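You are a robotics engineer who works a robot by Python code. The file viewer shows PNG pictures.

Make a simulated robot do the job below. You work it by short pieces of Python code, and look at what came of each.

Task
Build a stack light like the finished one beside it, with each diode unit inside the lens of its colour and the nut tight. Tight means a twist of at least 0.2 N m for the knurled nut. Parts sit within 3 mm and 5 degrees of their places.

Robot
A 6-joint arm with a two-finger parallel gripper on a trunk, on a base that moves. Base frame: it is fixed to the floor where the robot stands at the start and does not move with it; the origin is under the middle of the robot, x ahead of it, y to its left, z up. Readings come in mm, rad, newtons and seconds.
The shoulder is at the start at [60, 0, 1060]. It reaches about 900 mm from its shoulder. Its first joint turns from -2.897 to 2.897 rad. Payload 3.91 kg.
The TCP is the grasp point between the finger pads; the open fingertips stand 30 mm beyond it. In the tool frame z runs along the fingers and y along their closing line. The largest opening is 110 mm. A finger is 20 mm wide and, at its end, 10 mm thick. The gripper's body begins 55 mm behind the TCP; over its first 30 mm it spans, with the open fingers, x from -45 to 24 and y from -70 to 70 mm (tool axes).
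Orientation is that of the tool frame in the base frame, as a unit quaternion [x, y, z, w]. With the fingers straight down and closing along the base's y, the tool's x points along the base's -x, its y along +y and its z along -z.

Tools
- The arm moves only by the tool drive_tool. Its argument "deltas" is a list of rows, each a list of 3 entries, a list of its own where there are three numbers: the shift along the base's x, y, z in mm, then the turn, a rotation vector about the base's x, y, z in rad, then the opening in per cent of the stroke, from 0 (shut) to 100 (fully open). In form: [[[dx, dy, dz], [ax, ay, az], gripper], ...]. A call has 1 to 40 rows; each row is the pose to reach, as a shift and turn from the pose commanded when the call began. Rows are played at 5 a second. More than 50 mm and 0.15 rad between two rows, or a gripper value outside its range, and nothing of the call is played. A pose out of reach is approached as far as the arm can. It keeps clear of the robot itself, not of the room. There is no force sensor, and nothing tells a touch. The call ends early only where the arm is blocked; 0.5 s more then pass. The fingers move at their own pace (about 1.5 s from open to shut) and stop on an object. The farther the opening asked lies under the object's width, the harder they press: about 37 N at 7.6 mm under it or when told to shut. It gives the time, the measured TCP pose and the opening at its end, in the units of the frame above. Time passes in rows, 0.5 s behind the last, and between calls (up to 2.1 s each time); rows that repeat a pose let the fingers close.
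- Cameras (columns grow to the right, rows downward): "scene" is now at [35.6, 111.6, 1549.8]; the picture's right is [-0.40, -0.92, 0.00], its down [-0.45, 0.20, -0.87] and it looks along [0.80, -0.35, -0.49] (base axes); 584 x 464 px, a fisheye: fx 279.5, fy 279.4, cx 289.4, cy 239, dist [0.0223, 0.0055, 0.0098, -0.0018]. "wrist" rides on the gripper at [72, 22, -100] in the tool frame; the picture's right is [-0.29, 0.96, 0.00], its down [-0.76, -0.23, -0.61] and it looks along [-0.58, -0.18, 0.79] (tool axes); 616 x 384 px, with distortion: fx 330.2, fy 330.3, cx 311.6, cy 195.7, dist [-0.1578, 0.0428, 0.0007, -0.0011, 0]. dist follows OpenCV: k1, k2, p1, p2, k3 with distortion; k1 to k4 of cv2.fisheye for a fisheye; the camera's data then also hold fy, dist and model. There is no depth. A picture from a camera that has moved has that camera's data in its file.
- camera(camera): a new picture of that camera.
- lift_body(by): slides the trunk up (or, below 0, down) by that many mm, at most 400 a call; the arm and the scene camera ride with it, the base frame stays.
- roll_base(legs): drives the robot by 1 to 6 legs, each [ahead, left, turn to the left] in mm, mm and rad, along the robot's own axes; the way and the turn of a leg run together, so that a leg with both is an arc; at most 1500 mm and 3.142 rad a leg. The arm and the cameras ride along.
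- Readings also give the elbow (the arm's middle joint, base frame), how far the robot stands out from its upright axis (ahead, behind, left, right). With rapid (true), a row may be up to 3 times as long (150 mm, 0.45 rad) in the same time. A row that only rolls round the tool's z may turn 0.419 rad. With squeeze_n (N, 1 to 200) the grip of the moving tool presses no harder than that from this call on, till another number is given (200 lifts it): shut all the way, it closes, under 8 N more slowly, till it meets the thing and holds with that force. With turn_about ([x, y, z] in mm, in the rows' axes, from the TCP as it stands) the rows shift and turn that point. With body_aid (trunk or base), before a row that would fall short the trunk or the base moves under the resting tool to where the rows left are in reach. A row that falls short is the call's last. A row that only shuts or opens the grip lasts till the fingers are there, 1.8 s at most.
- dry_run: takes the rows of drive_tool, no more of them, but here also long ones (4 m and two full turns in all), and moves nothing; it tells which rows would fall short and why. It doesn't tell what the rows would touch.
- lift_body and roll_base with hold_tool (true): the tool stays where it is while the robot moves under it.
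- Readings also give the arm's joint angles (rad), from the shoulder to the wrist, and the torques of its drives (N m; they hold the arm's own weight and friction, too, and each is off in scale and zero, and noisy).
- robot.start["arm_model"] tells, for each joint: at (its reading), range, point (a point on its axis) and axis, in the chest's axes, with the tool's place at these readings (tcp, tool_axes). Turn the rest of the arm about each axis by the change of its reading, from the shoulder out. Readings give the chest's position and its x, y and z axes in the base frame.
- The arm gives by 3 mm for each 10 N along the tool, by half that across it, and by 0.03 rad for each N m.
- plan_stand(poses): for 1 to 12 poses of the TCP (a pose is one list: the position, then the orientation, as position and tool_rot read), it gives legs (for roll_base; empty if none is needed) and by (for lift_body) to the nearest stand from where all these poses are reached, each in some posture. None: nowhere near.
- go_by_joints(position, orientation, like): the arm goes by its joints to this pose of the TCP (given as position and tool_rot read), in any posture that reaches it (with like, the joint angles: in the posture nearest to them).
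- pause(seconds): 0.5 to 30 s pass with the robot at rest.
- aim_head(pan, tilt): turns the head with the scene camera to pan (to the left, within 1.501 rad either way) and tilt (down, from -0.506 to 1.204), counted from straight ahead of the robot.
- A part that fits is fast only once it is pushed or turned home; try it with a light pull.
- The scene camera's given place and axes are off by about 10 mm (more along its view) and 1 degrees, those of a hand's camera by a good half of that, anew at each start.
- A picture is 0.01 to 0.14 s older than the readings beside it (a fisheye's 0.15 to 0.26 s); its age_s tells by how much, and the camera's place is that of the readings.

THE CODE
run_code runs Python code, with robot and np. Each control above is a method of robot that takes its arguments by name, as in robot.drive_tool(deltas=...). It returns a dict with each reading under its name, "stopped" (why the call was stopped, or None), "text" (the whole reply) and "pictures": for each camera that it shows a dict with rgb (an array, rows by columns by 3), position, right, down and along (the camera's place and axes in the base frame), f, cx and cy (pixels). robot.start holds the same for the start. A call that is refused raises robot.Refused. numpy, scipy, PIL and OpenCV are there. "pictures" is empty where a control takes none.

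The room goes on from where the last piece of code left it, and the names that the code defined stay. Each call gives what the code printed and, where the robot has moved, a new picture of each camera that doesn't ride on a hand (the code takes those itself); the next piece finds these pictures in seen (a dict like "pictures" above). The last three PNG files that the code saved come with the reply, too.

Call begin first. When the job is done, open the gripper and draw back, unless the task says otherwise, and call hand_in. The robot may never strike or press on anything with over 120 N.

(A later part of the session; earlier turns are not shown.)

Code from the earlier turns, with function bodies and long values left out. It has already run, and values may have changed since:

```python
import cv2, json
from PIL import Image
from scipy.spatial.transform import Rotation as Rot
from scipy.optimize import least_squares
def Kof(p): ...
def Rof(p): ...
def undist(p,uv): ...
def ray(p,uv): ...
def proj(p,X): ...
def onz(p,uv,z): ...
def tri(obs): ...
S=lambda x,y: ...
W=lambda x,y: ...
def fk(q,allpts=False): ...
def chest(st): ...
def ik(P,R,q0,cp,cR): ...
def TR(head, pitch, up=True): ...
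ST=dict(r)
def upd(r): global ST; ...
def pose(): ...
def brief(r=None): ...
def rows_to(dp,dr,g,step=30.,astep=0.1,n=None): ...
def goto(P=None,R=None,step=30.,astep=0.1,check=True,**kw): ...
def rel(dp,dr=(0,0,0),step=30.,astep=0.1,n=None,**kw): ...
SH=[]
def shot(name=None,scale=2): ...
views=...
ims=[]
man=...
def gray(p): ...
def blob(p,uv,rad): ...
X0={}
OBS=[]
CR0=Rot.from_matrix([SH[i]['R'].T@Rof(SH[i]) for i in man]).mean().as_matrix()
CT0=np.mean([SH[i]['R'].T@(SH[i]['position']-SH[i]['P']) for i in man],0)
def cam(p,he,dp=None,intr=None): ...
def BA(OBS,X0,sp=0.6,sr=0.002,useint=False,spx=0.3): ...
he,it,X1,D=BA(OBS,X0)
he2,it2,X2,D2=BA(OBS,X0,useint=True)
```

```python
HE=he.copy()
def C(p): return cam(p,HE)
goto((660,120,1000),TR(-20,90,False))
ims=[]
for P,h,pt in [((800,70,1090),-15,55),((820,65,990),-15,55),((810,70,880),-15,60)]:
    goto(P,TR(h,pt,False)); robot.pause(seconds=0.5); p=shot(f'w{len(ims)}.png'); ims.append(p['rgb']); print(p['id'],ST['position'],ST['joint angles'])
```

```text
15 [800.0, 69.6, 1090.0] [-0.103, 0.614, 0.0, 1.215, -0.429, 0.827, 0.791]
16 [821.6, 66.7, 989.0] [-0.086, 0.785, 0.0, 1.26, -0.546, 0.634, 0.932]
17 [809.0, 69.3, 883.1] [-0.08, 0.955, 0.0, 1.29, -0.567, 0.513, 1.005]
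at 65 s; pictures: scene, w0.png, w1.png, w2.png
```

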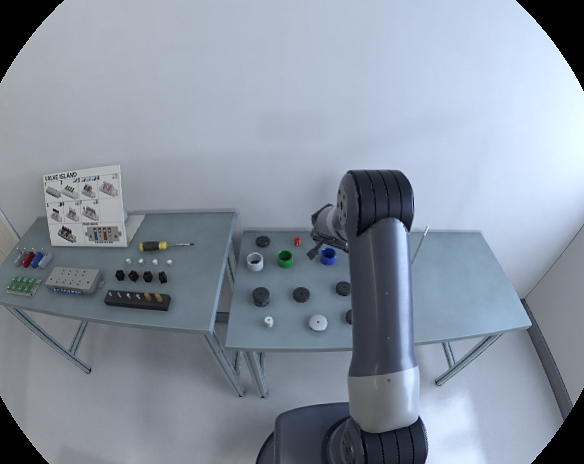

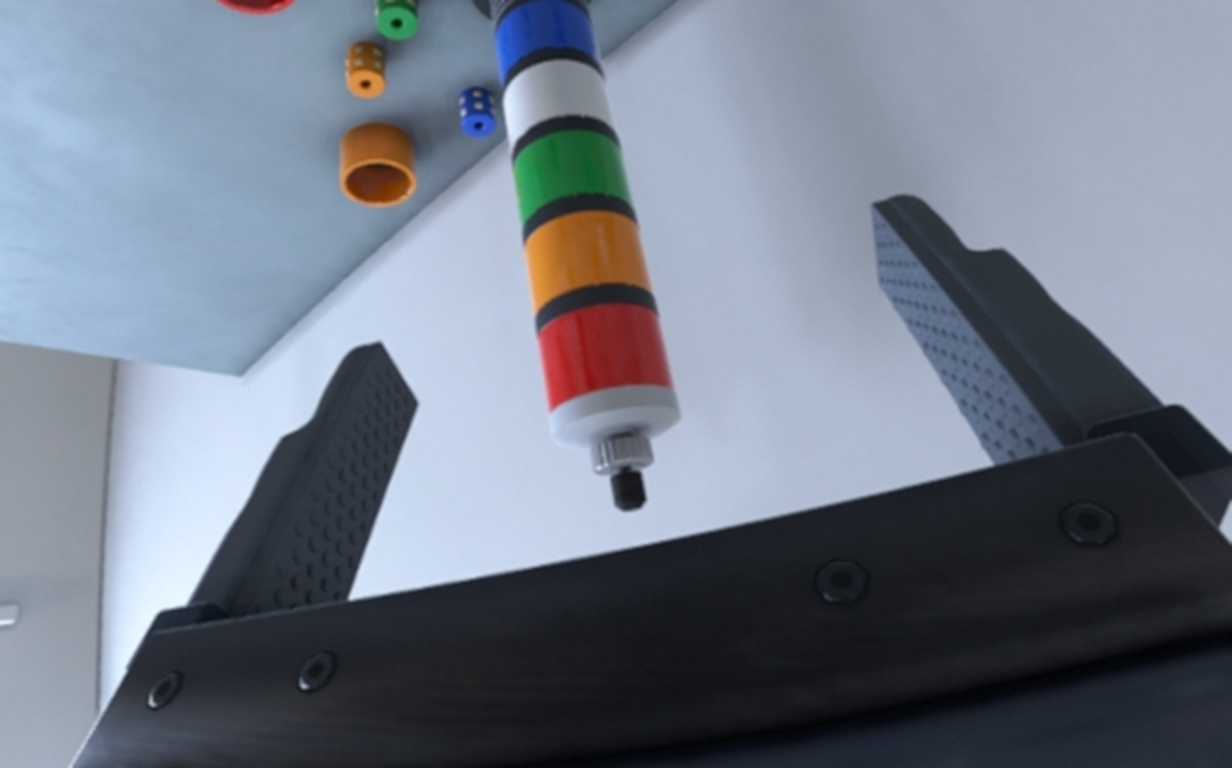

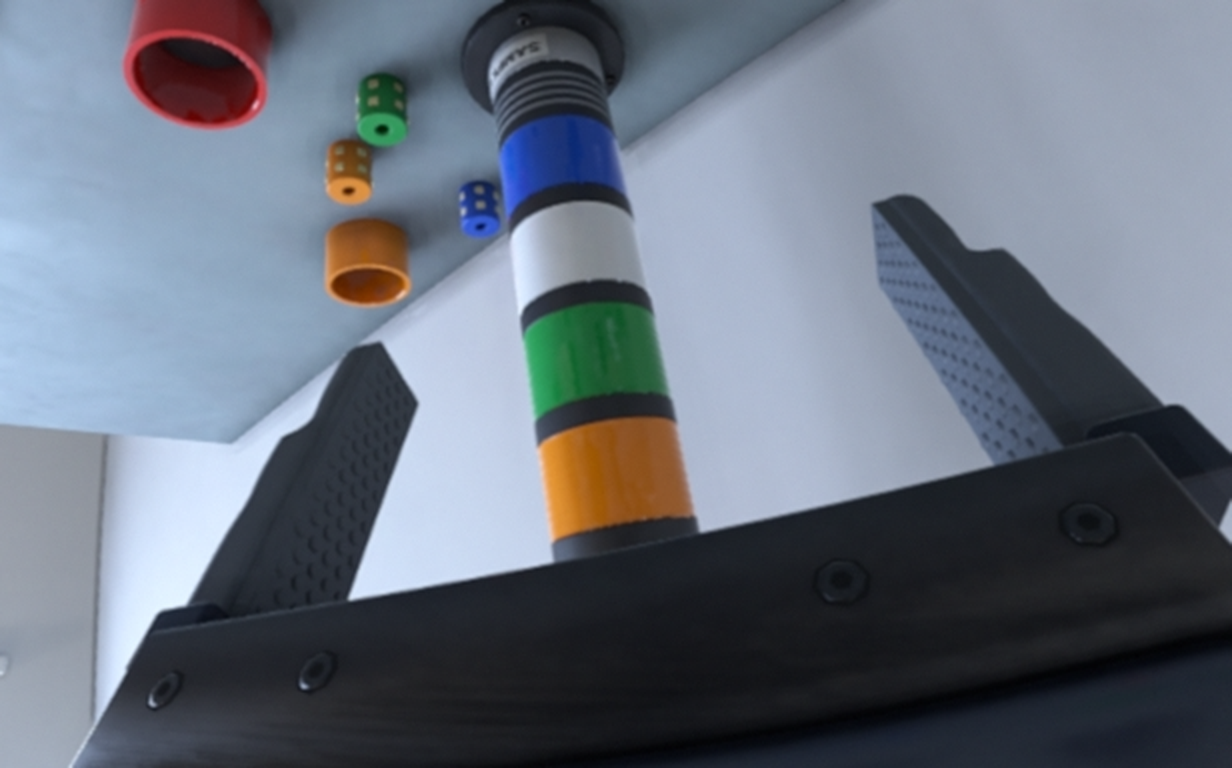

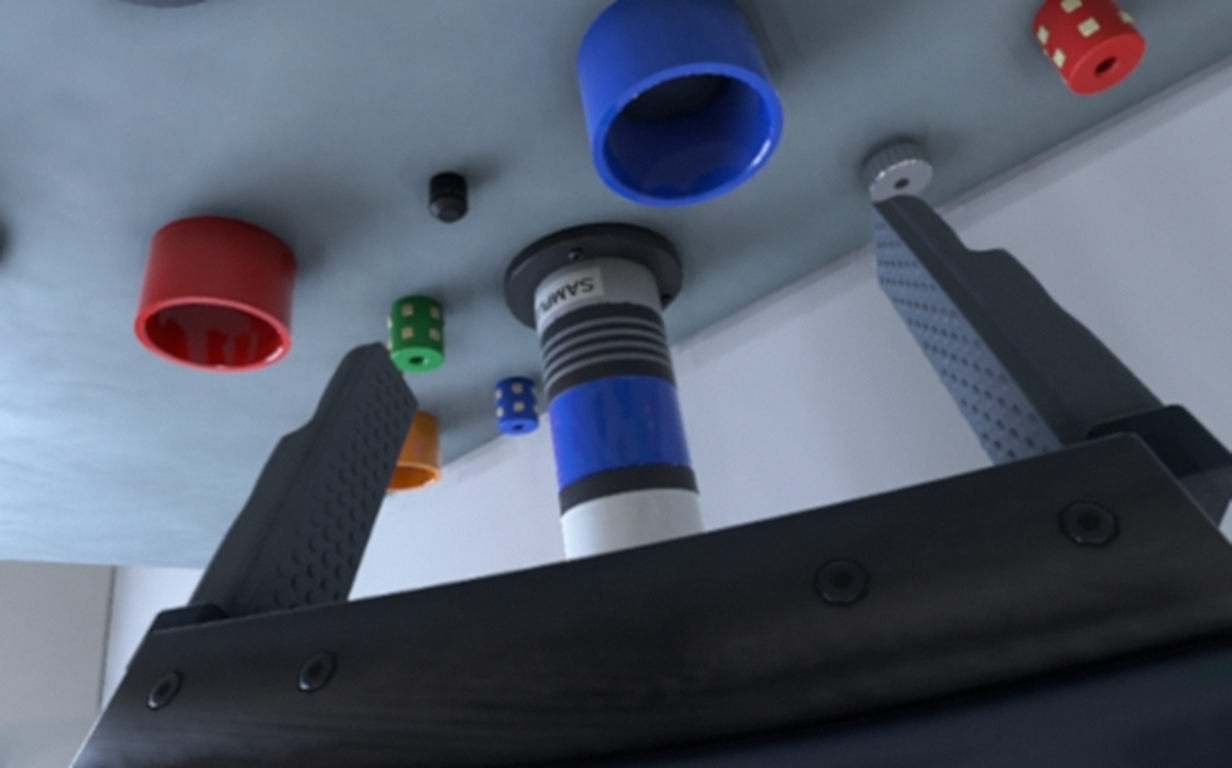

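```python
from scipy.ndimage import map_coordinates, gaussian_filter
def circ(c,ang,ax=None):
    ang=np.asarray(ang); P=np.c_[c[3]*np.cos(ang),c[3]*np.sin(ang),0*ang]
    if ax is not None: P=Rot.from_rotvec([-ax[1],ax[0],0]).apply(P)
    return P+np.array(c[:3])
def edges(p,c,arc='all',win=3,n=48,pol=0,ax=None,thr=3):
    a0=np.arctan2(p['position'][1]-c[1],p['position'][0]-c[0])
    rg={'all':(0,360),'near':(-70,70),'far':(110,250)}.get(arc,arc) if isinstance(arc,str) else arc
    ang=a0+np.radians(np.linspace(rg[0],rg[1],n,endpoint=False))
    uv=proj(p,circ(c,ang,ax)); t=proj(p,circ(c,ang+1e-3,ax))-uv; t/=np.linalg.norm(t,axis=1)[:,None]
    nr=np.c_[t[:,1],-t[:,0]]; nr*=np.sign(((uv-proj(p,np.array(c[:3])))*nr).sum(1))[:,None]
    s=np.arange(-win-.5,win+.51,0.25); im=p['rgb'].astype(np.float32)
    im=gaussian_filter(im,(0.5,0.5,0))
    prof=0
    for dt in (-.7,0,.7):
        pts=uv[:,None]+nr[:,None]*s[None,:,None]+t[:,None]*dt
        prof=prof+np.stack([map_coordinates(im[...,k],[pts[...,1],pts[...,0]],order=1,mode='nearest') for k in range(3)],-1)/3
    d=prof[:,4:]-prof[:,:-4]; sm=s[2:-2]
    g=np.linalg.norm(d,axis=2) if pol==0 else np.clip(pol*d.mean(2),0,None)*1.7
    out=[]
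    for k in range(len(ang)):
        j=np.argmax(g[k])
        if 0<j<len(sm)-1 and g[k,j]>thr and 2<uv[k,0]<613 and 2<uv[k,1]<381:
            lo=max(0,j-4); hi=min(len(sm),j+5); w=np.clip(g[k,lo:hi]-0.6*g[k,j],0,None)
            out.append((ang[k],*(uv[k]+nr[k]*(w@sm[lo:hi]/w.sum())),*nr[k]))
    return np.array(out).reshape(-1,5)
def fitc(ps,c,arc='all',free=(0,1,2,3),wins=(4,2.5,1.5),pol=0,ax=None,v=False,n=48):
    c=np.array(c,float); free=list(free)
    for win in wins:
        E=[edges(p,c,arc,win,n,pol,ax) for p in ps]
        def f(x):
            cc=c.copy(); cc[free]=x
            return np.concatenate([((proj(p,circ(cc,e[:,0],ax))-e[:,1:3])*e[:,3:5]).sum(1) for p,e in zip(ps,E) if len(e)])
        o=least_squares(f,c[free],loss='cauchy',f_scale=0.4); c[free]=o.x
    if v: print(c,'n',len(o.fun),'med',np.median(np.abs(o.fun)).round(2))
    return c
def crop(p,X=None,half=45,sc=5,circles=(),pts=(),uv=None,flip=False):
    u,v=(proj(p,np.array(X,float)) if uv is None else uv); u0=int(round(u))-half; v0=int(round(v))-half
    M=np.array([[sc,0,(-u0+.5)*sc-.5],[0,sc,(-v0+.5)*sc-.5]],float)
    im=cv2.warpAffine(p['rgb'],M,(2*half*sc,2*half*sc),flags=cv2.INTER_CUBIC)
    for c in circles:
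        q=proj(p,circ(c[:4],np.linspace(0,2*np.pi,40,endpoint=False),c[4:6] if len(c)>4 else None))@M[:,:2].T+M[:,2]
        for a in q: cv2.circle(im,(int(round(a[0])),int(round(a[1]))),1,(255,255,0),-1)
    for X in pts:
        a=proj(p,np.array(X,float))@M[:,:2].T+M[:,2]; cv2.drawMarker(im,(int(round(a[0])),int(round(a[1]))),(255,0,255),cv2.MARKER_CROSS,9,1)
    return im[::-1,::-1].copy() if flip else im
def save(name,ims,cols=3):
    ims=list(ims)
    while len(ims)%cols: ims.append(np.zeros_like(ims[0]))
    Image.fromarray(np.vstack([np.hstack(ims[i:i+cols]) for i in range(0,len(ims),cols)])).save(name)
CS={i:cam(SH[i],HE,D.get(i)) for i in range(1,len(SH))}
def gam(im,g=0.6): return (255*(im/255.)**g).astype(np.uint8)
save('a.png',[gam(crop(CS[i],X1[n],flip=True)) for i,n in [(10,'d1'),(10,'d2'),(13,'d3'),(12,'buz'),(11,'buz'),(10,'cap'),(12,'cap'),(14,'wd'),(13,'d2')]])
```

```text
at 65 s; pictures: a.png
```

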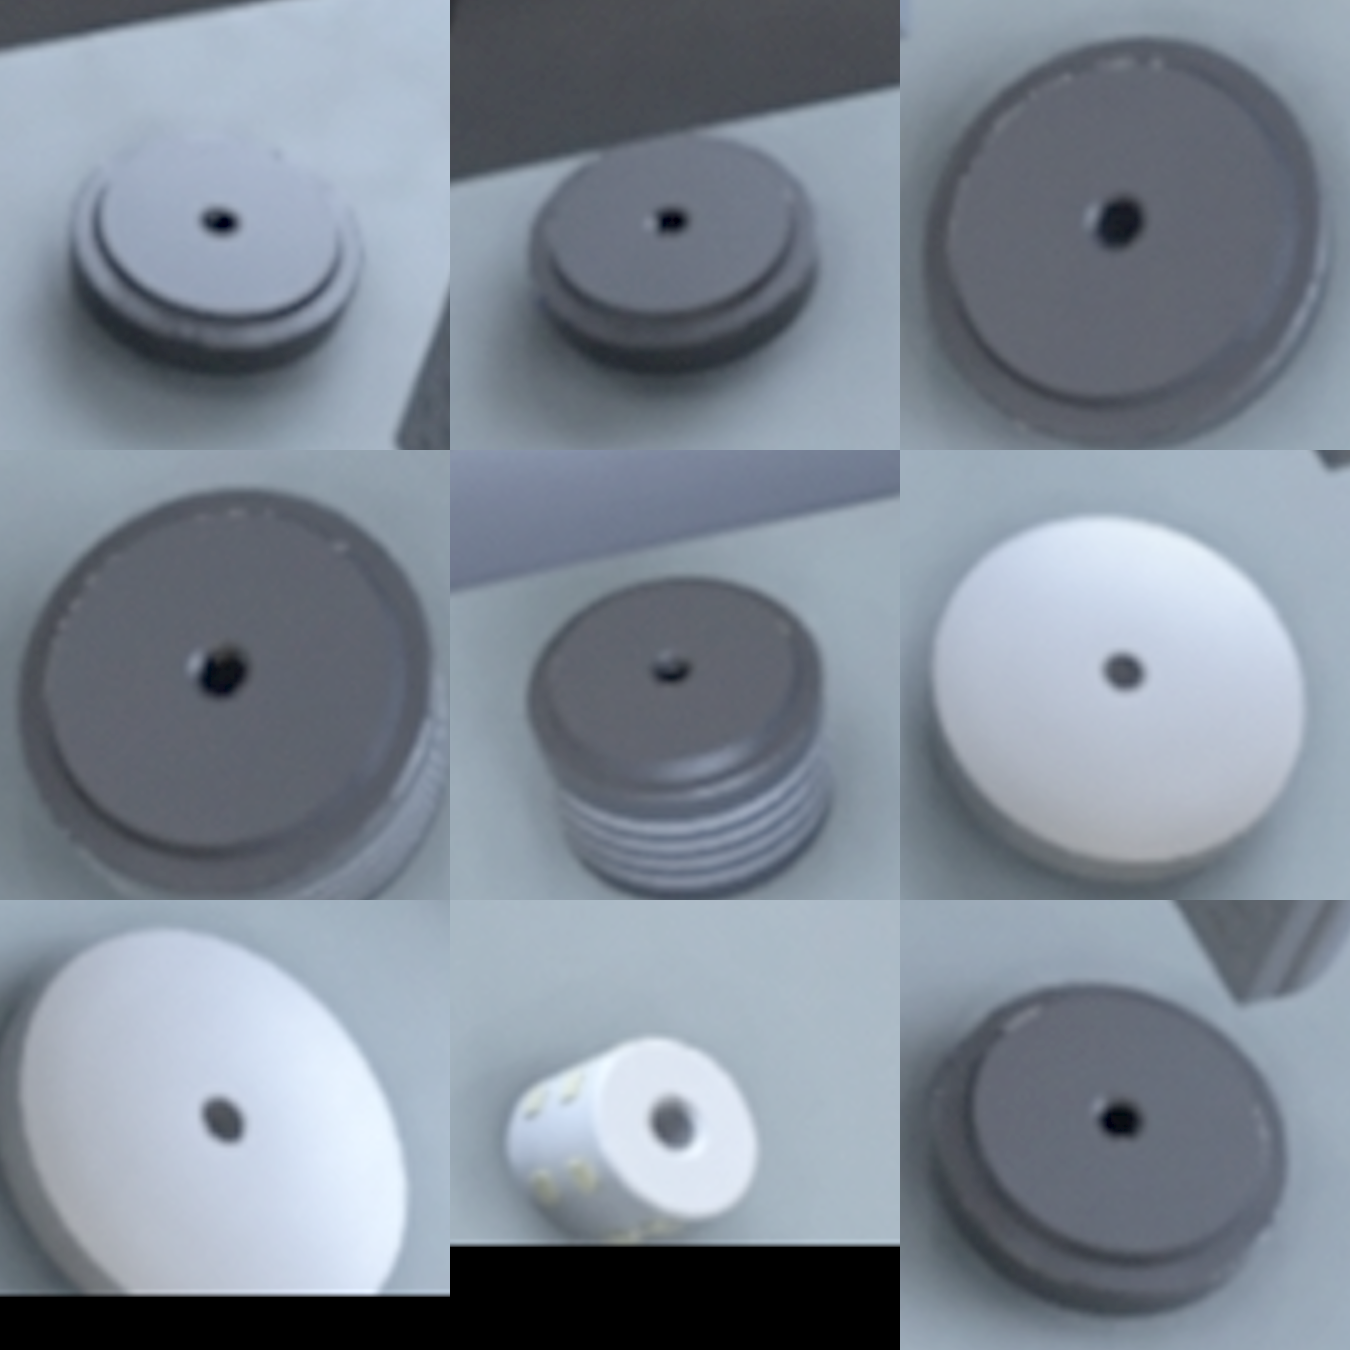

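```python
# triangulate the back parts
m2={'nut':{1:(363,191),3:(286,225),5:(484,12),11:(66,255),17:W(901,183)},
'gd':{15:W(396,22),16:W(381,129),17:W(417,360)},'od':{15:W(366,84),16:W(349,190),3:(185,141)},'bd':{15:W(478,125),16:W(480,226),17:W(518,427)},
'rd':{17:W(1105,66),1:(399,177),3:(323,236)},'tip':{17:W(448,210),13:(229,255),14:(562,109),8:(219,265)},
'bl':{17:W(688,133),5:(426,57),11:(55,199),3:(296,186)},'rl':{17:W(214,334),16:W(196,78),12:(42,280),3:(225,111)},'ol':{15:W(378,183),16:W(368,284),3:(137,149)},
'gl':{1:(416,132),3:(367,216),6:(457,219)},'wl':{7:(590,86),12:(440,222),3:(411,232)},'d4':{2:(554,10),4:(233,265)},
'rodtip':{1:(104,216),3:(138,77),4:(201,128)},'rodbase':{1:(186,107),2:(271,178),3:(229,35),4:(249,48),8:(126,158),9:(42,221)},'mtop':{15:W(630,505),4:(78,279)}}
PO={}
for n in m2:
    PO[n],e=tri([(CS[i],m2[n][i]) for i in m2[n]]); print(n,PO[n],e)
PO.update(X1)
ims=[]
for n,ii in [('bl',[17,11,5]),('rl',[16,17,12])]:
    c=fitc([CS[i] for i in ii],[*PO[n],25],'far',v=True); c2=fitc([CS[i] for i in ii],[*c[:3],21.5],'near',free=[3],wins=(2,1.5),v=True)
    c3=fitc([CS[i] for i in ii],[c[0],c[1],762,c[3]],'near',free=[2],v=True)
    ims+=[gam(crop(CS[i],c[:3]-[0,0,10],half=75,sc=3,circles=[c,c2,c3],flip=True)) for i in ii]
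save('a.png',ims)
```

```text
nut [944.58 138.45 772.67] [0.9, 0.6, 1.3, 0.3, 0.3]
gd [897.72 -75.32 787.36] [0.7, 1.2, 0.5]
od [ 917.93 -122.68  788.26] [1.7, 1.3, 1.2]
bd [998.91 -96.31 786.93] [0.6, 1.4, 0.8]
rd [904.31 208.38 787.33] [0.3, 0.3, 0.4]
tip [846.25  -6.47 772.59] [1.1, 0.4, 1.4, 1.1]
bl [848.28  82.74 794.76] [2.4, 2.2, 1.2, 1.1]
rl [ 816.73 -101.03  793.96] [1.7, 0.8, 3.3, 2.7]
ol [ 985.9  -183.6   797.07] [2.0, 1.8, 0.8]
gl [805.92 235.92 789.35] [1.9, 0.8, 2.6]
wl [773.73 342.54 777.17] [3.0, 2.4, 1.3]
d4 [886.5  338.14 773.91] [1.1, 1.1]
rodtip [ 715.98 -167.87 1082.12] [0.5, 0.9, 0.6]
rodbase [ 718.09 -168.33  790.43] [1.1, 0.4, 1.0, 1.8, 1.8, 1.4]
mtop [ 936.91   -0.7  1088.97] [0.6, 0.6]
[850.    80.86 793.27  24.28] n 104 med 0.2
[850.    80.86 793.27  21.64] n 56 med 0.38
[850.    80.86 756.19  24.28] n 55 med 0.27
[816.45 -99.51 797.9   24.82] n 121 med 0.25
[816.45 -99.51 797.9   23.38] n 111 med 0.38
[816.45 -99.51 760.46  24.82] n 87 med 0.47
at 65 s; pictures: a.png
```

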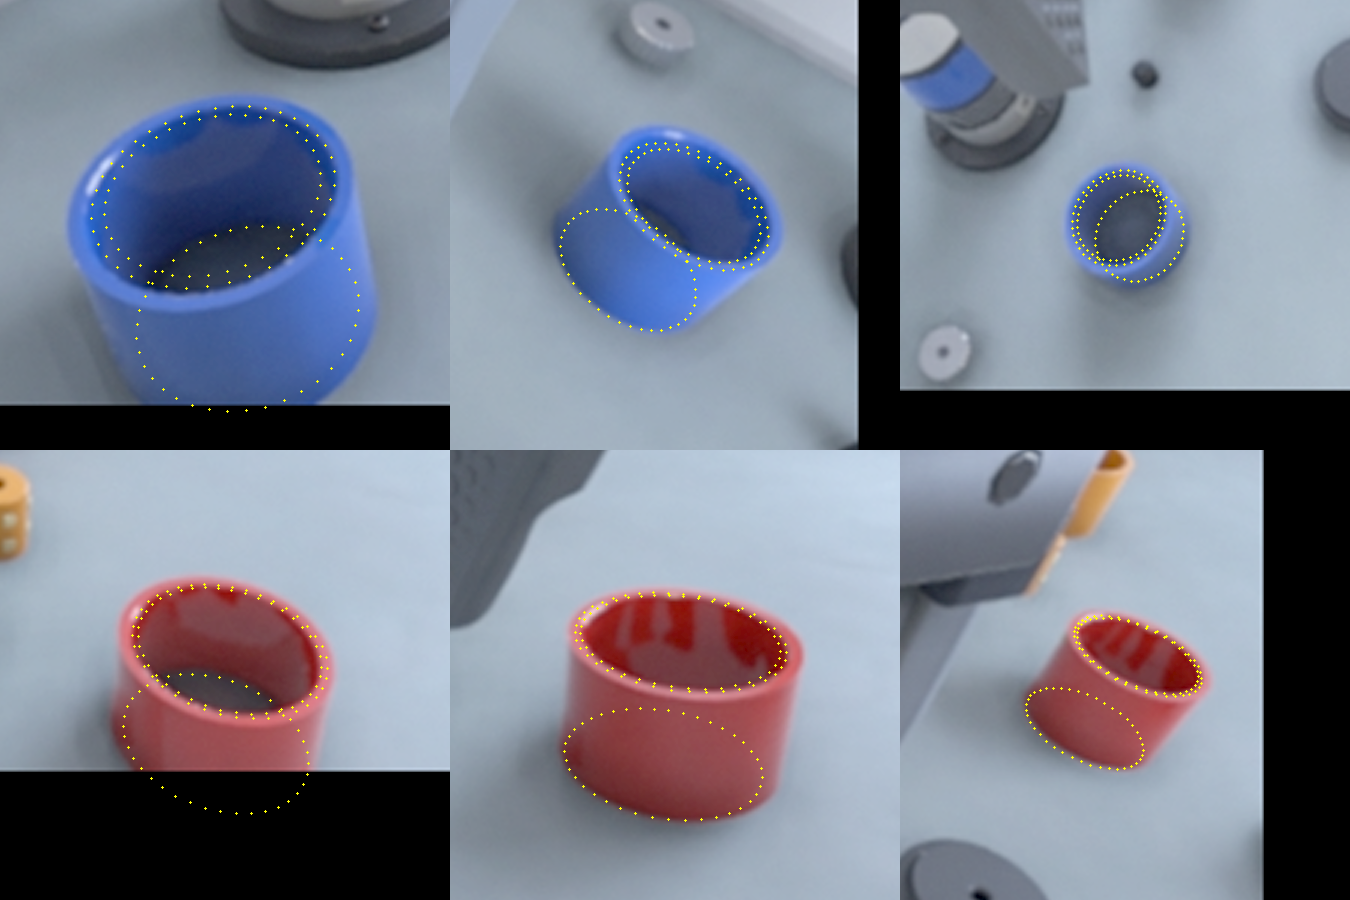

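```python
ims=[]
for n,ii in [('bl',[17,11,5]),('rl',[16,17,12])]:
    c2=fitc([CS[i] for i in ii],[*PO[n][:2],797,24],'all',v=True,pol=1)
    c=fitc([CS[i] for i in ii],[*c2[:3],28],'far',free=[3],wins=(2,1.5),v=True)
    c3=fitc([CS[i] for i in ii],[c[0],c[1],762,c[3]],'near',free=[2],v=True)
    PO[n]=c[:3]
    ims+=[gam(crop(CS[i],c[:3]-[0,0,10],half=75,sc=3,circles=[c,c2,c3],flip=True)) for i in ii]
save('a.png',ims)
ims=[]
for n,ii in [('d1',[10,14,9]),('d3',[10,12,13])]:
    ps=[CS[i] for i in ii]
    c=fitc(ps,[*PO[n][:2],773,27.5],'far',v=True)
    c2=fitc(ps,[c[0],c[1],776.5,23],'near',free=[3],wins=(2,1.5),v=True,pol=-1)
    c3=fitc(ps,[c[0],c[1],765,c[3]],'near',free=[2],v=True,pol=1)
    ims+=[gam(crop(CS[i],c[:3],circles=[c,c2,c3,[*c2[:3],3]],flip=True)) for i in ii]
save('b.png',ims)
```

```text
[848.63  81.79 796.72  24.05] n 104 med 0.13
[848.63  81.79 796.72  28.38] n 60 med 0.14
[848.63  81.79 761.79  28.38] n 95 med 0.13
[816.58 -99.29 798.51  24.19] n 117 med 0.35
[816.58 -99.29 798.51  26.17] n 74 med 0.52
[816.58 -99.29 761.93  26.17] n 86 med 0.24
[616.76 -29.33 773.76  27.83] n 129 med 0.11
[616.76 -29.33 776.5   22.08] n 144 med 0.08
[616.76 -29.33 764.99  27.83] n 144 med 0.16
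[670.27 148.99 773.23  27.79] n 144 med 0.05
[670.27 148.99 776.5   22.42] n 123 med 0.1
[670.27 148.99 763.85  27.79] n 136 med 0.19
at 65 s; pictures: a.png, b.png
```

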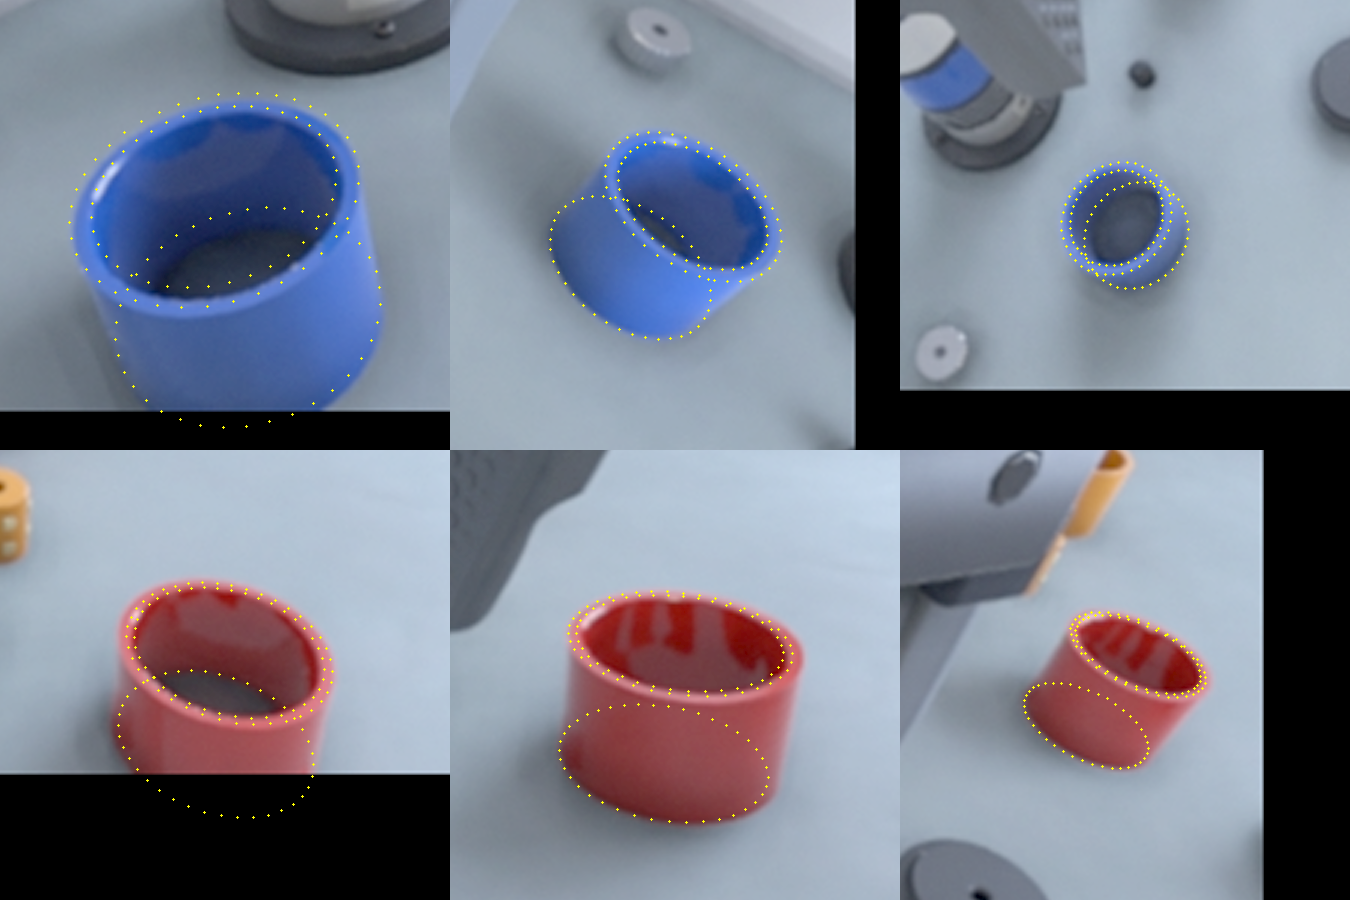

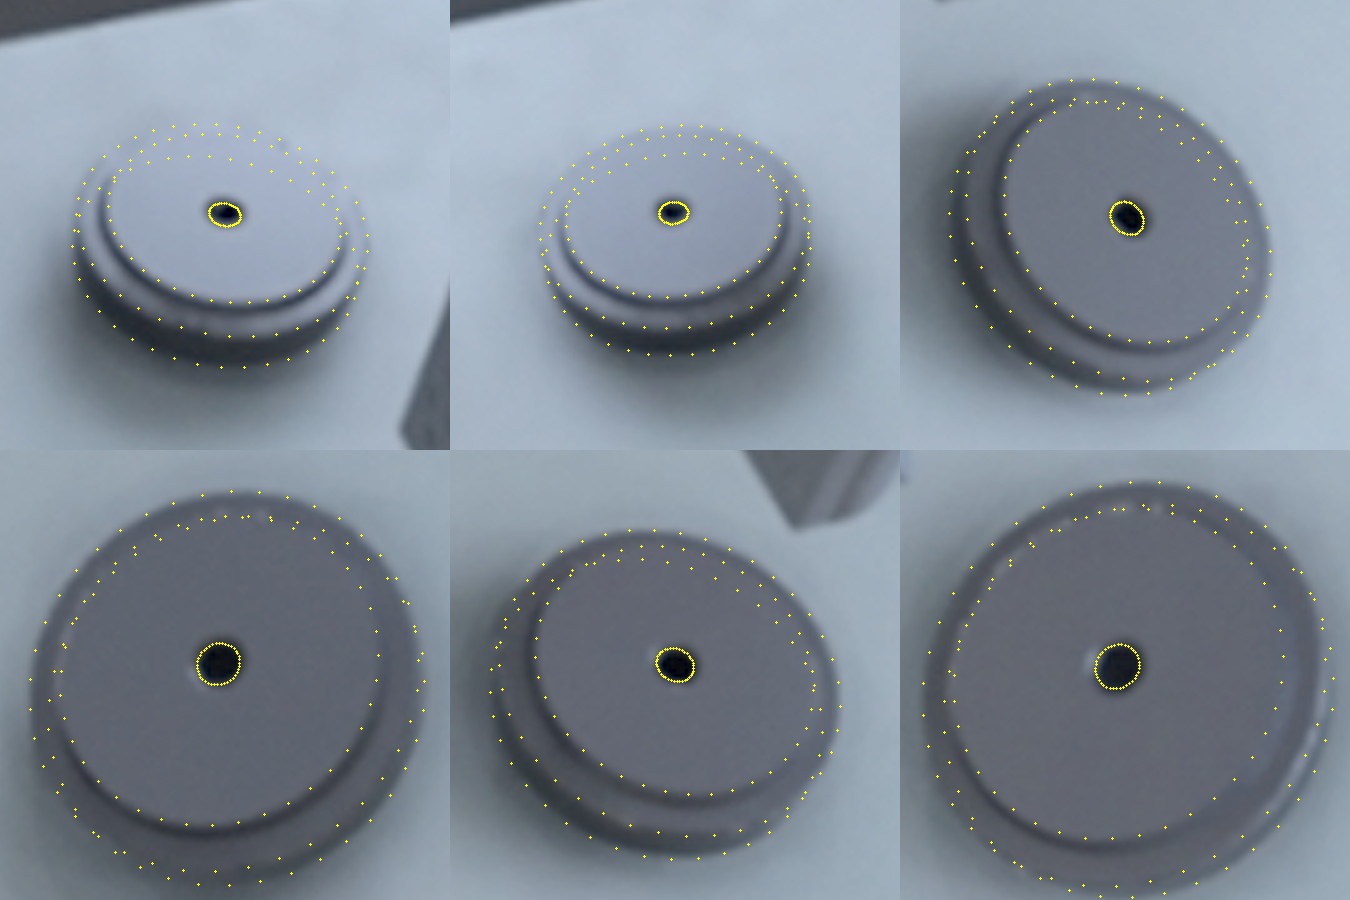

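```python
goto((720,90,1000),TR(-20,90,False))
goto((560,100,1200),TR(-70,90,False))
goto((500,200,1250),TR(120,90,True))
goto((470,300,1350),TR(120,38,True))
brief()
r=upd(robot.aim_head(pan=0.35,tilt=0.35))
sc=robot.camera(camera='scene')['pictures']['scene']
P,R=pose()
save('a.png',[gam(crop(sc,P-R[:,2]*90,half=130,sc=4,pts=[P,P+30*R[:,2],P+R@[72,22,-100],P+R@[24,70,-55],P+R@[-45,70,-55],P+R@[24,-70,-55],P+R@[-45,-70,-55],P+R@[0,0,-205]]))],1)
```

```text
t 72.7 pos [470.0, 300.2, 1351.5] q [0.45, 0.778, 0.219, -0.379] w 110.1 stop None
  J [-0.351, 0.284, 0.0, 1.019, 0.918, 1.702, 1.81] tau [0.53, -12.09, 0.16, -6.72, 0.78, -0.2, -0.04] base [149.1, -74.8, 0.213] chest [150.4, -71.0, 1059.3]
at 74 s; pictures: scene, a.png
```

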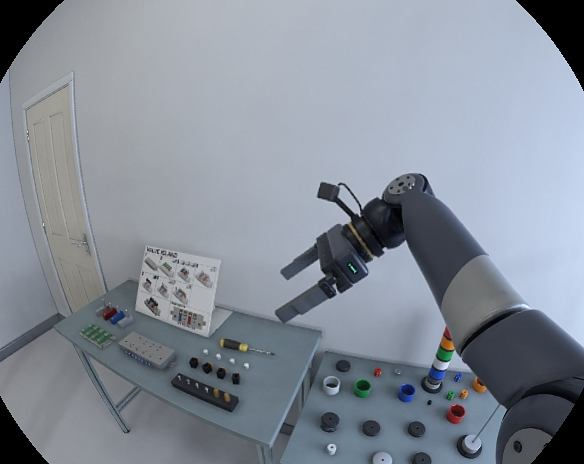

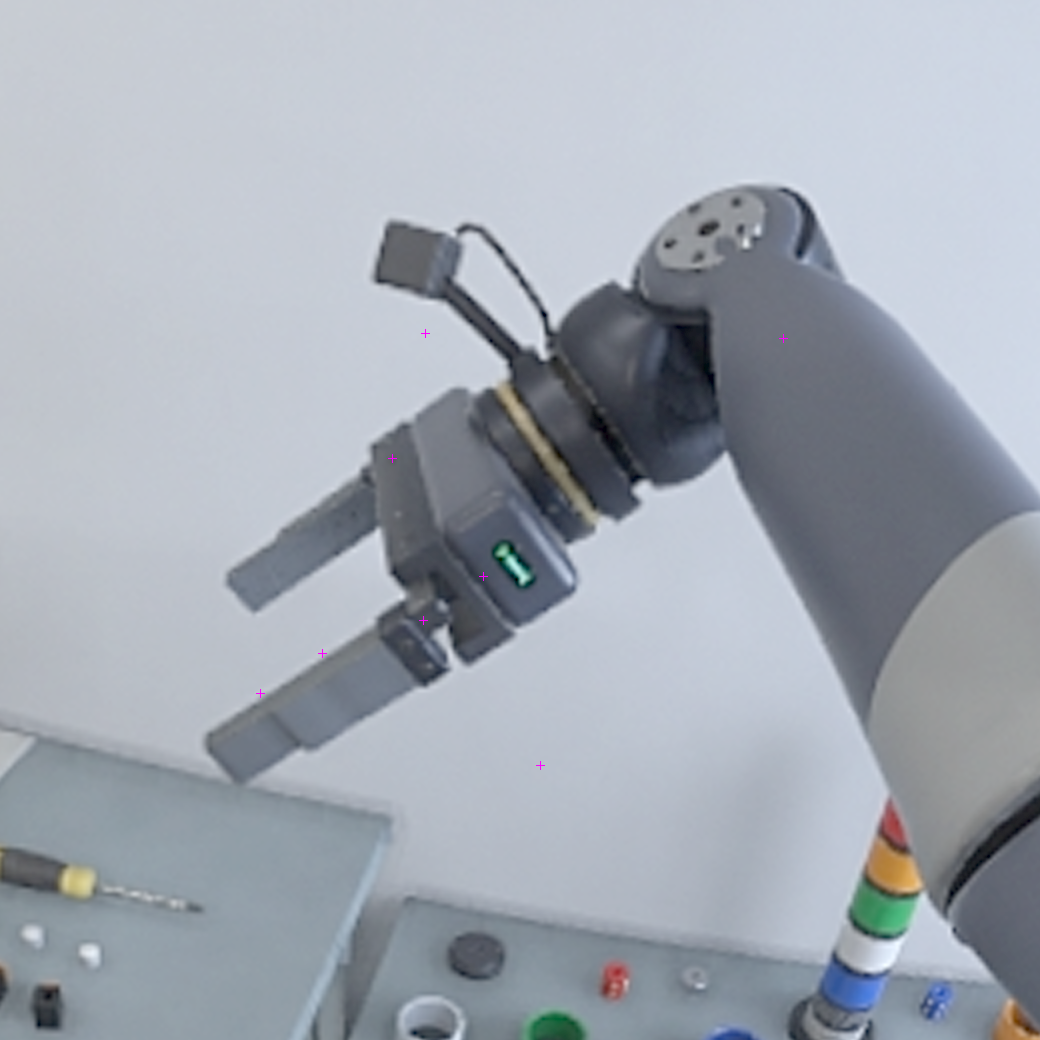

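```python
ZT=761.
PO['wl']=onz(CS[7],(590,86),797.); PO['gl']=np.mean([onz(CS[i],m2['gl'][i],797.) for i in m2['gl']],0)
for n,ii in [('wl',[7,12,3]),('gl',[1,3,6]),('ol',[15,16,3])]:
    c=fitc([CS[i] for i in ii],[*PO[n][:2],797,24],'all',free=(0,1),v=True,pol=1); PO[n]=c[:3]
ROD=np.array([716.5,-168.]); ZTIP=1082.
DIM={'l':(28,36),'d':(11,26),'disc':(28,15.5),'buz':(28,36),'cap':(28,15),'nut':(13,12),'tip':(6,14)}
def kind(n):
    if n in('d1','d2','d3','d4'): return 'disc'
    if n in('buz','cap','nut','tip'): return n
    return n[1]
ONT={n:PO[n][:2].copy() for n in ['buz','bd','bl','d1','d2','d3','d4','wd','wl','gd','gl','od','ol','rd','rl','cap','nut','tip']}
STACKZ=790.
def obst(skip=()):
    o={n:(*xy,DIM[kind(n)][0],ZT+DIM[kind(n)][1]) for n,xy in ONT.items() if n not in skip}
    o['sample']=(937,-1,29,1090); o['sflange']=(937,-1,45,772); o['flange']=(*ROD,45,772)
    if 'rod' not in skip: o['rod']=(*ROD,3,ZTIP+8)
    if 'stack' not in skip: o['stack']=(*ROD,28,STACKZ)
    return o
def boxpts(x,y,z,s=10):
    g=[np.linspace(a,b,max(2,int(np.ceil((b-a)/s))+1)) for a,b in (x,y,z)]
    G=np.array(np.meshgrid(*g,indexing='ij')).reshape(3,-1).T
    m=np.zeros(len(G),bool)
    for k,(a,b) in enumerate((x,y,z)): m|=np.isclose(G[:,k],a)|np.isclose(G[:,k],b)
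    return G[m]
BODY=np.vstack([boxpts((-45,24),(-70,70),(-85,-55)),boxpts((-45,30),(-62,62),(-115,-85))])
def spheres(P,R,w,q,cp,cR):
    F=[]
    for s in(1,-1):
        for ys,zs in (((w/2,w/2+10),(0,30)),((w/2,w/2+17),(-55,0))):
            b=boxpts((-10,10),ys,zs,6); b[:,1]*=s; F.append(b)
    F=np.vstack(F)
    out={'finger':(P+F@R.T,0),'body':(P+BODY@R.T,0),'cam':(P+np.array([[79,24,-109],[70,22,-135],[50,15,-130]])@R.T,22),
         'wrist':(P+np.array([[0,0,z] for z in(-135,-160,-185,-205)])@R.T,52)}
    if q is not None:
        pts=fk(q,True)[2]@cR.T+cp
        out['fore']=(np.linspace(pts[2],pts[4],14),58); out['upper']=(np.linspace(pts[1],pts[2],10),70)
    return out
UN=np.array([np.cos(0.217),np.sin(0.217)])
def clear(P,R,w,q=None,cp=None,cR=None,skip=()):
    sp=spheres(np.array(P,float),R,w,q,cp,cR); res=[]
    for k,(X,r) in sp.items():
        for n,(x,y,rr,zt) in obst(skip).items():
            dr=np.hypot(X[:,0]-x,X[:,1]-y)-rr; dz=X[:,2]-zt
            d=np.where((dr>0)&(dz>0),np.hypot(dr,dz),np.maximum(dr,dz)).min()-r
            res.append((round(float(d),1),k,n))
        if not(k=='finger' and 'table' in skip): res.append((round(float(X[:,2].min()-r-ZT),1),k,'table'))
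        res.append((round(float(1010-(X[:,:2]@UN).max()-r),1),k,'wall'))
    return sorted(res)
PITCH=42.
def tcp_for(xy,zcorner,head,pitch=PITCH,fwd=0.):
    # TCP so that the fingers' lowest corner line lies at height zcorner, fwd mm ahead of the axis at xy
    R=TR(head,pitch); h=np.radians(head)
    return np.array([xy[0]+fwd*np.cos(h),xy[1]+fwd*np.sin(h),zcorner])-R@np.array([-10,0,30.]),R
def chest_at(u,v,dz=0,hd=0.215):
    return np.array([u*UN[0]-v*UN[1],u*UN[1]+v*UN[0],1060+dz]),Rot.from_rotvec([0,0,hd]).as_matrix()
qseed=np.array([0,0.7,0,1.4,1.2,1.0,1.8])
cp,cR=chest(ST); print(cp[:2]@UN, cp[:2]@[-UN[1],UN[0]])
for H in (15,30,45,60):
    for z in (795,950,1110):
        P,R=tcp_for(ROD,z,H,fwd=5); q,e=ik(P,R,qseed,cp,cR); print(H,z,q,round(e,1),clear(P,R,70,q,cp,cR,skip=('stack',))[:3])
print(ONT)
```

```text
[768.02 333.88 797.    24.  ] n 122 med 0.28
[804.39 232.26 797.    24.  ] n 144 med 0.11
[ 986.94 -186.76  797.     24.  ] n 123 med 0.22
131.58641328113995 -101.71615328847743
15 795 [0.62 0.99 0.   1.78 2.15 0.58 0.42] 0.0 [(20.6, 'cam', 'rod'), (23.0, 'finger', 'flange'), (32.0, 'finger', 'rod')]
15 950 [0.62 0.58 0.   1.81 1.5  0.48 1.16] 0.0 [(24.7, 'cam', 'rod'), (32.0, 'finger', 'rod'), (32.4, 'body', 'rod')]
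15 1110 [0.62 0.29 0.   1.63 0.82 0.68 1.96] 0.0 [(38.0, 'finger', 'rod'), (92.6, 'body', 'rod'), (123.1, 'wrist', 'rod')]
30 795 [0.69 1.02 0.   1.67 1.68 0.68 0.62] 0.0 [(20.6, 'cam', 'rod'), (23.0, 'finger', 'flange'), (32.0, 'finger', 'rod')]
30 950 [0.7  0.64 0.   1.7  1.26 0.72 1.17] 0.0 [(24.7, 'cam', 'rod'), (32.0, 'finger', 'rod'), (32.4, 'body', 'rod')]
30 1110 [0.7  0.37 0.   1.52 0.89 0.94 1.7 ] 0.0 [(38.0, 'finger', 'rod'), (92.6, 'body', 'rod'), (123.1, 'wrist', 'rod')]
45 795 [0.73 1.06 0.   1.53 1.32 0.83 0.74] 0.0 [(20.6, 'cam', 'rod'), (23.0, 'finger', 'flange'), (32.0, 'finger', 'rod')]
45 950 [0.73 0.71 0.   1.56 1.08 0.95 1.13] 0.0 [(24.7, 'cam', 'rod'), (32.0, 'finger', 'rod'), (32.4, 'body', 'rod')]
45 1110 [0.73 0.47 0.   1.39 0.88 1.19 1.53] 0.0 [(38.0, 'finger', 'rod'), (92.6, 'body', 'rod'), (123.1, 'wrist', 'rod')]
60 795 [0.75 1.12 0.   1.37 1.07 1.01 0.8 ] 0.0 [(20.6, 'cam', 'rod'), (23.0, 'finger', 'flange'), (32.0, 'finger', 'rod')]
60 950 [0.75 0.8  0.   1.4  0.94 1.17 1.07] 0.0 [(24.7, 'cam', 'rod'), (32.0, 'finger', 'rod'), (32.4, 'body', 'rod')]
60 1110 [0.75 0.58 0.   1.22 0.85 1.42 1.39] 0.0 [(38.0, 'finger', 'rod'), (92.6, 'body', 'rod'), (123.1, 'wrist', 'rod')]
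{'buz': array([628.29, 272.32]), 'bd': array([998.91, -96.31]), 'bl': array([848.63,  81.79]), 'd1': array([616.9, -30. ]), 'd2': array([721.75,  12.57]), 'd3': array([669.99, 148.6 ]), 'd4': array([886.5 , 338.14]), 'wd': array([545.91, 225.54]), 'wl': array([768.02, 333.88]), 'gd': array([897.72, -75.32]), 'gl': array([804.39, 232.26]), 'od': array([ 917.93, -122.68]), 'ol': array([ 986.94, -186.76]), 'rd': array([904.31, 208.38]), 'rl': array([816.58, -99.29]), 'cap': array([575.75,  79.9 ]), 'nut': array([944.58, 138.45]), 'tip': array([846.25,  -6.47])}
at 74 s; pictures: none, as the robot has not moved
```

```python
def pathcheck(P,R,w=None,skip=(),start=None,v=True):
    p0,R0=pose() if start is None else start[:2]; cp,cR=chest(ST); q=np.array(ST['joint angles']) if start is None else start[2]
    w=ST['gripper_width'] if w is None else w
    dr=Rot.from_matrix(R@R0.T).as_rotvec(); dp=np.array(P)-p0
    n=max(1,int(np.ceil(max(np.linalg.norm(dp)/20,np.linalg.norm(dr)/0.1)))); worst=(1e9,); em=0
    for k in range(1,n+1):
        Pk=p0+dp*k/n; Rk=Rot.from_rotvec(dr*k/n).as_matrix()@R0
        q,e=ik(Pk,Rk,q,cp,cR); em=max(em,e); c=clear(Pk,Rk,w,q,cp,cR,skip)[0]
        if c[0]<worst[0]: worst=c
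    return worst,em,q
def go(P=None,R=None,skip=(),minc=8,**kw):
    p0,R0=pose(); P=p0 if P is None else np.array(P,float); R=R0 if R is None else R
    worst,em,q=pathcheck(P,R,skip=skip)
    if worst[0]<minc or em>3: raise RuntimeError(f'clearance {worst} ik {em} {q}')
    return goto(P,R,**kw)
upd(robot.aim_head(pan=-0.2,tilt=0.75))
go((560,60,1280),TR(80,42))
go((640,-150,1250),TR(45,42))
HW=45.
ims=[]
for off,z,h,pt in [((0,0),1160,45,42),((0,0),1110,45,42),((30,30),1105,45,42),((-30,-30),1100,45,42),((0,0),1110,80,42),((-20,0),1105,15,25)]:
    P,R=tcp_for(ROD+off,z,h,pt); go(P,R); robot.pause(seconds=0.5); p=shot(); c=C(p)
    ims.append(c['rgb'].copy()); a=proj(c,np.r_[ROD,ZTIP]); cv2.circle(ims[-1],(int(round(a[0])),int(round(a[1]))),14,(255,0,255),1)
    print(p['id'],ST['position'],a)
save('a.png',ims,2)
```

```text
18 [707.4, -181.1, 1186.4] [338.94 196.87]
19 [706.3, -178.1, 1136.3] [330.79 182.94]
20 [733.9, -149.0, 1132.8] [346.41 257.8 ]
21 [676.8, -208.7, 1125.3] [308.57 105.68]
22 [714.0, -182.7, 1138.3] [329.41 183.37]
23 [673.6, -172.9, 1128.1] [334.41 159.28]
at 92 s; pictures: scene, a.png
```

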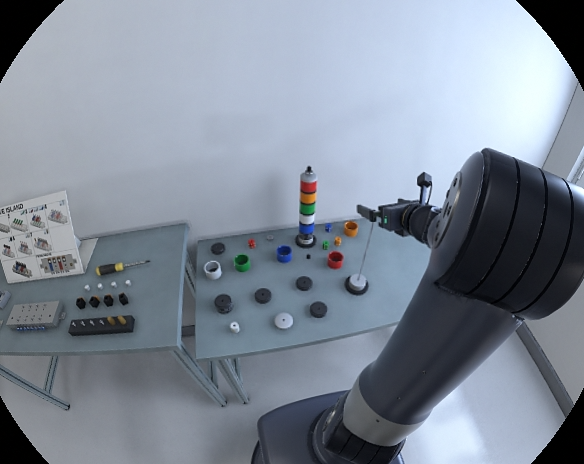

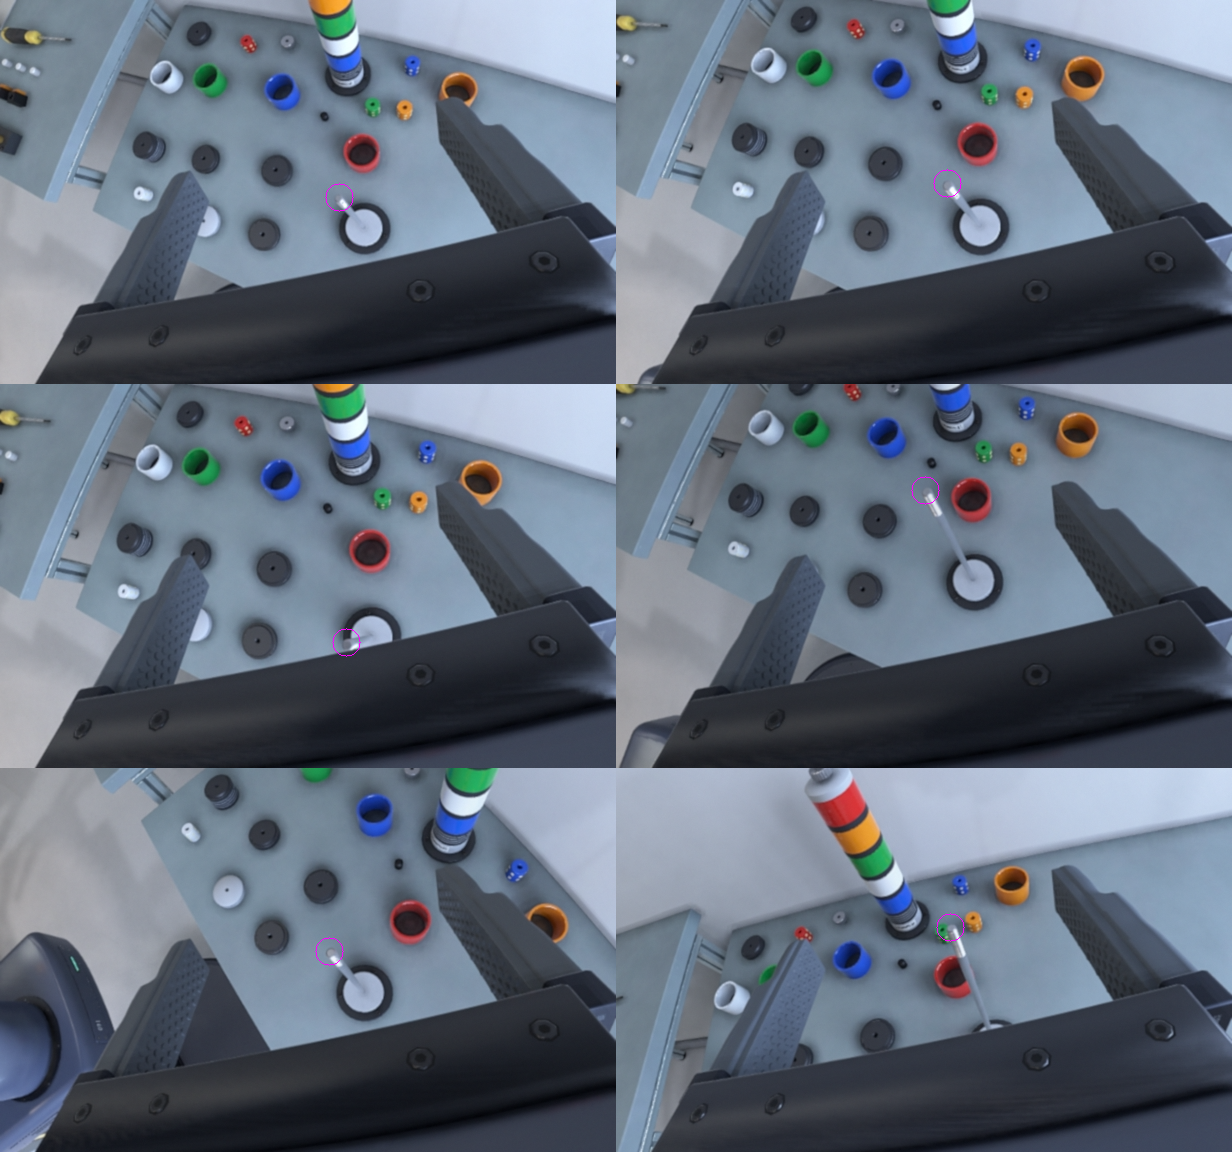

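```python
for P,h,pt in [(np.r_[ROD+[-15,-15],1110],45,10),(np.r_[ROD+[-14,-14],1070],45,-5)]:
    go(P,TR(h,pt)); robot.pause(seconds=0.5); p=shot(); print(p['id'],ST['position'])
save('a.png',[crop(C(SH[i]),np.r_[ROD,ZTIP-5],half=30,sc=7,circles=[[*ROD,ZTIP,2.5]]) for i in (19,20,21,23,24,25)])
Image.fromarray(np.hstack([SH[24]['rgb'],SH[25]['rgb']])).save('b.png')
```

```text
24 [699.6, -183.8, 1107.6]
25 [703.6, -181.9, 1070.3]
at 96 s; pictures: scene, a.png, b.png
```

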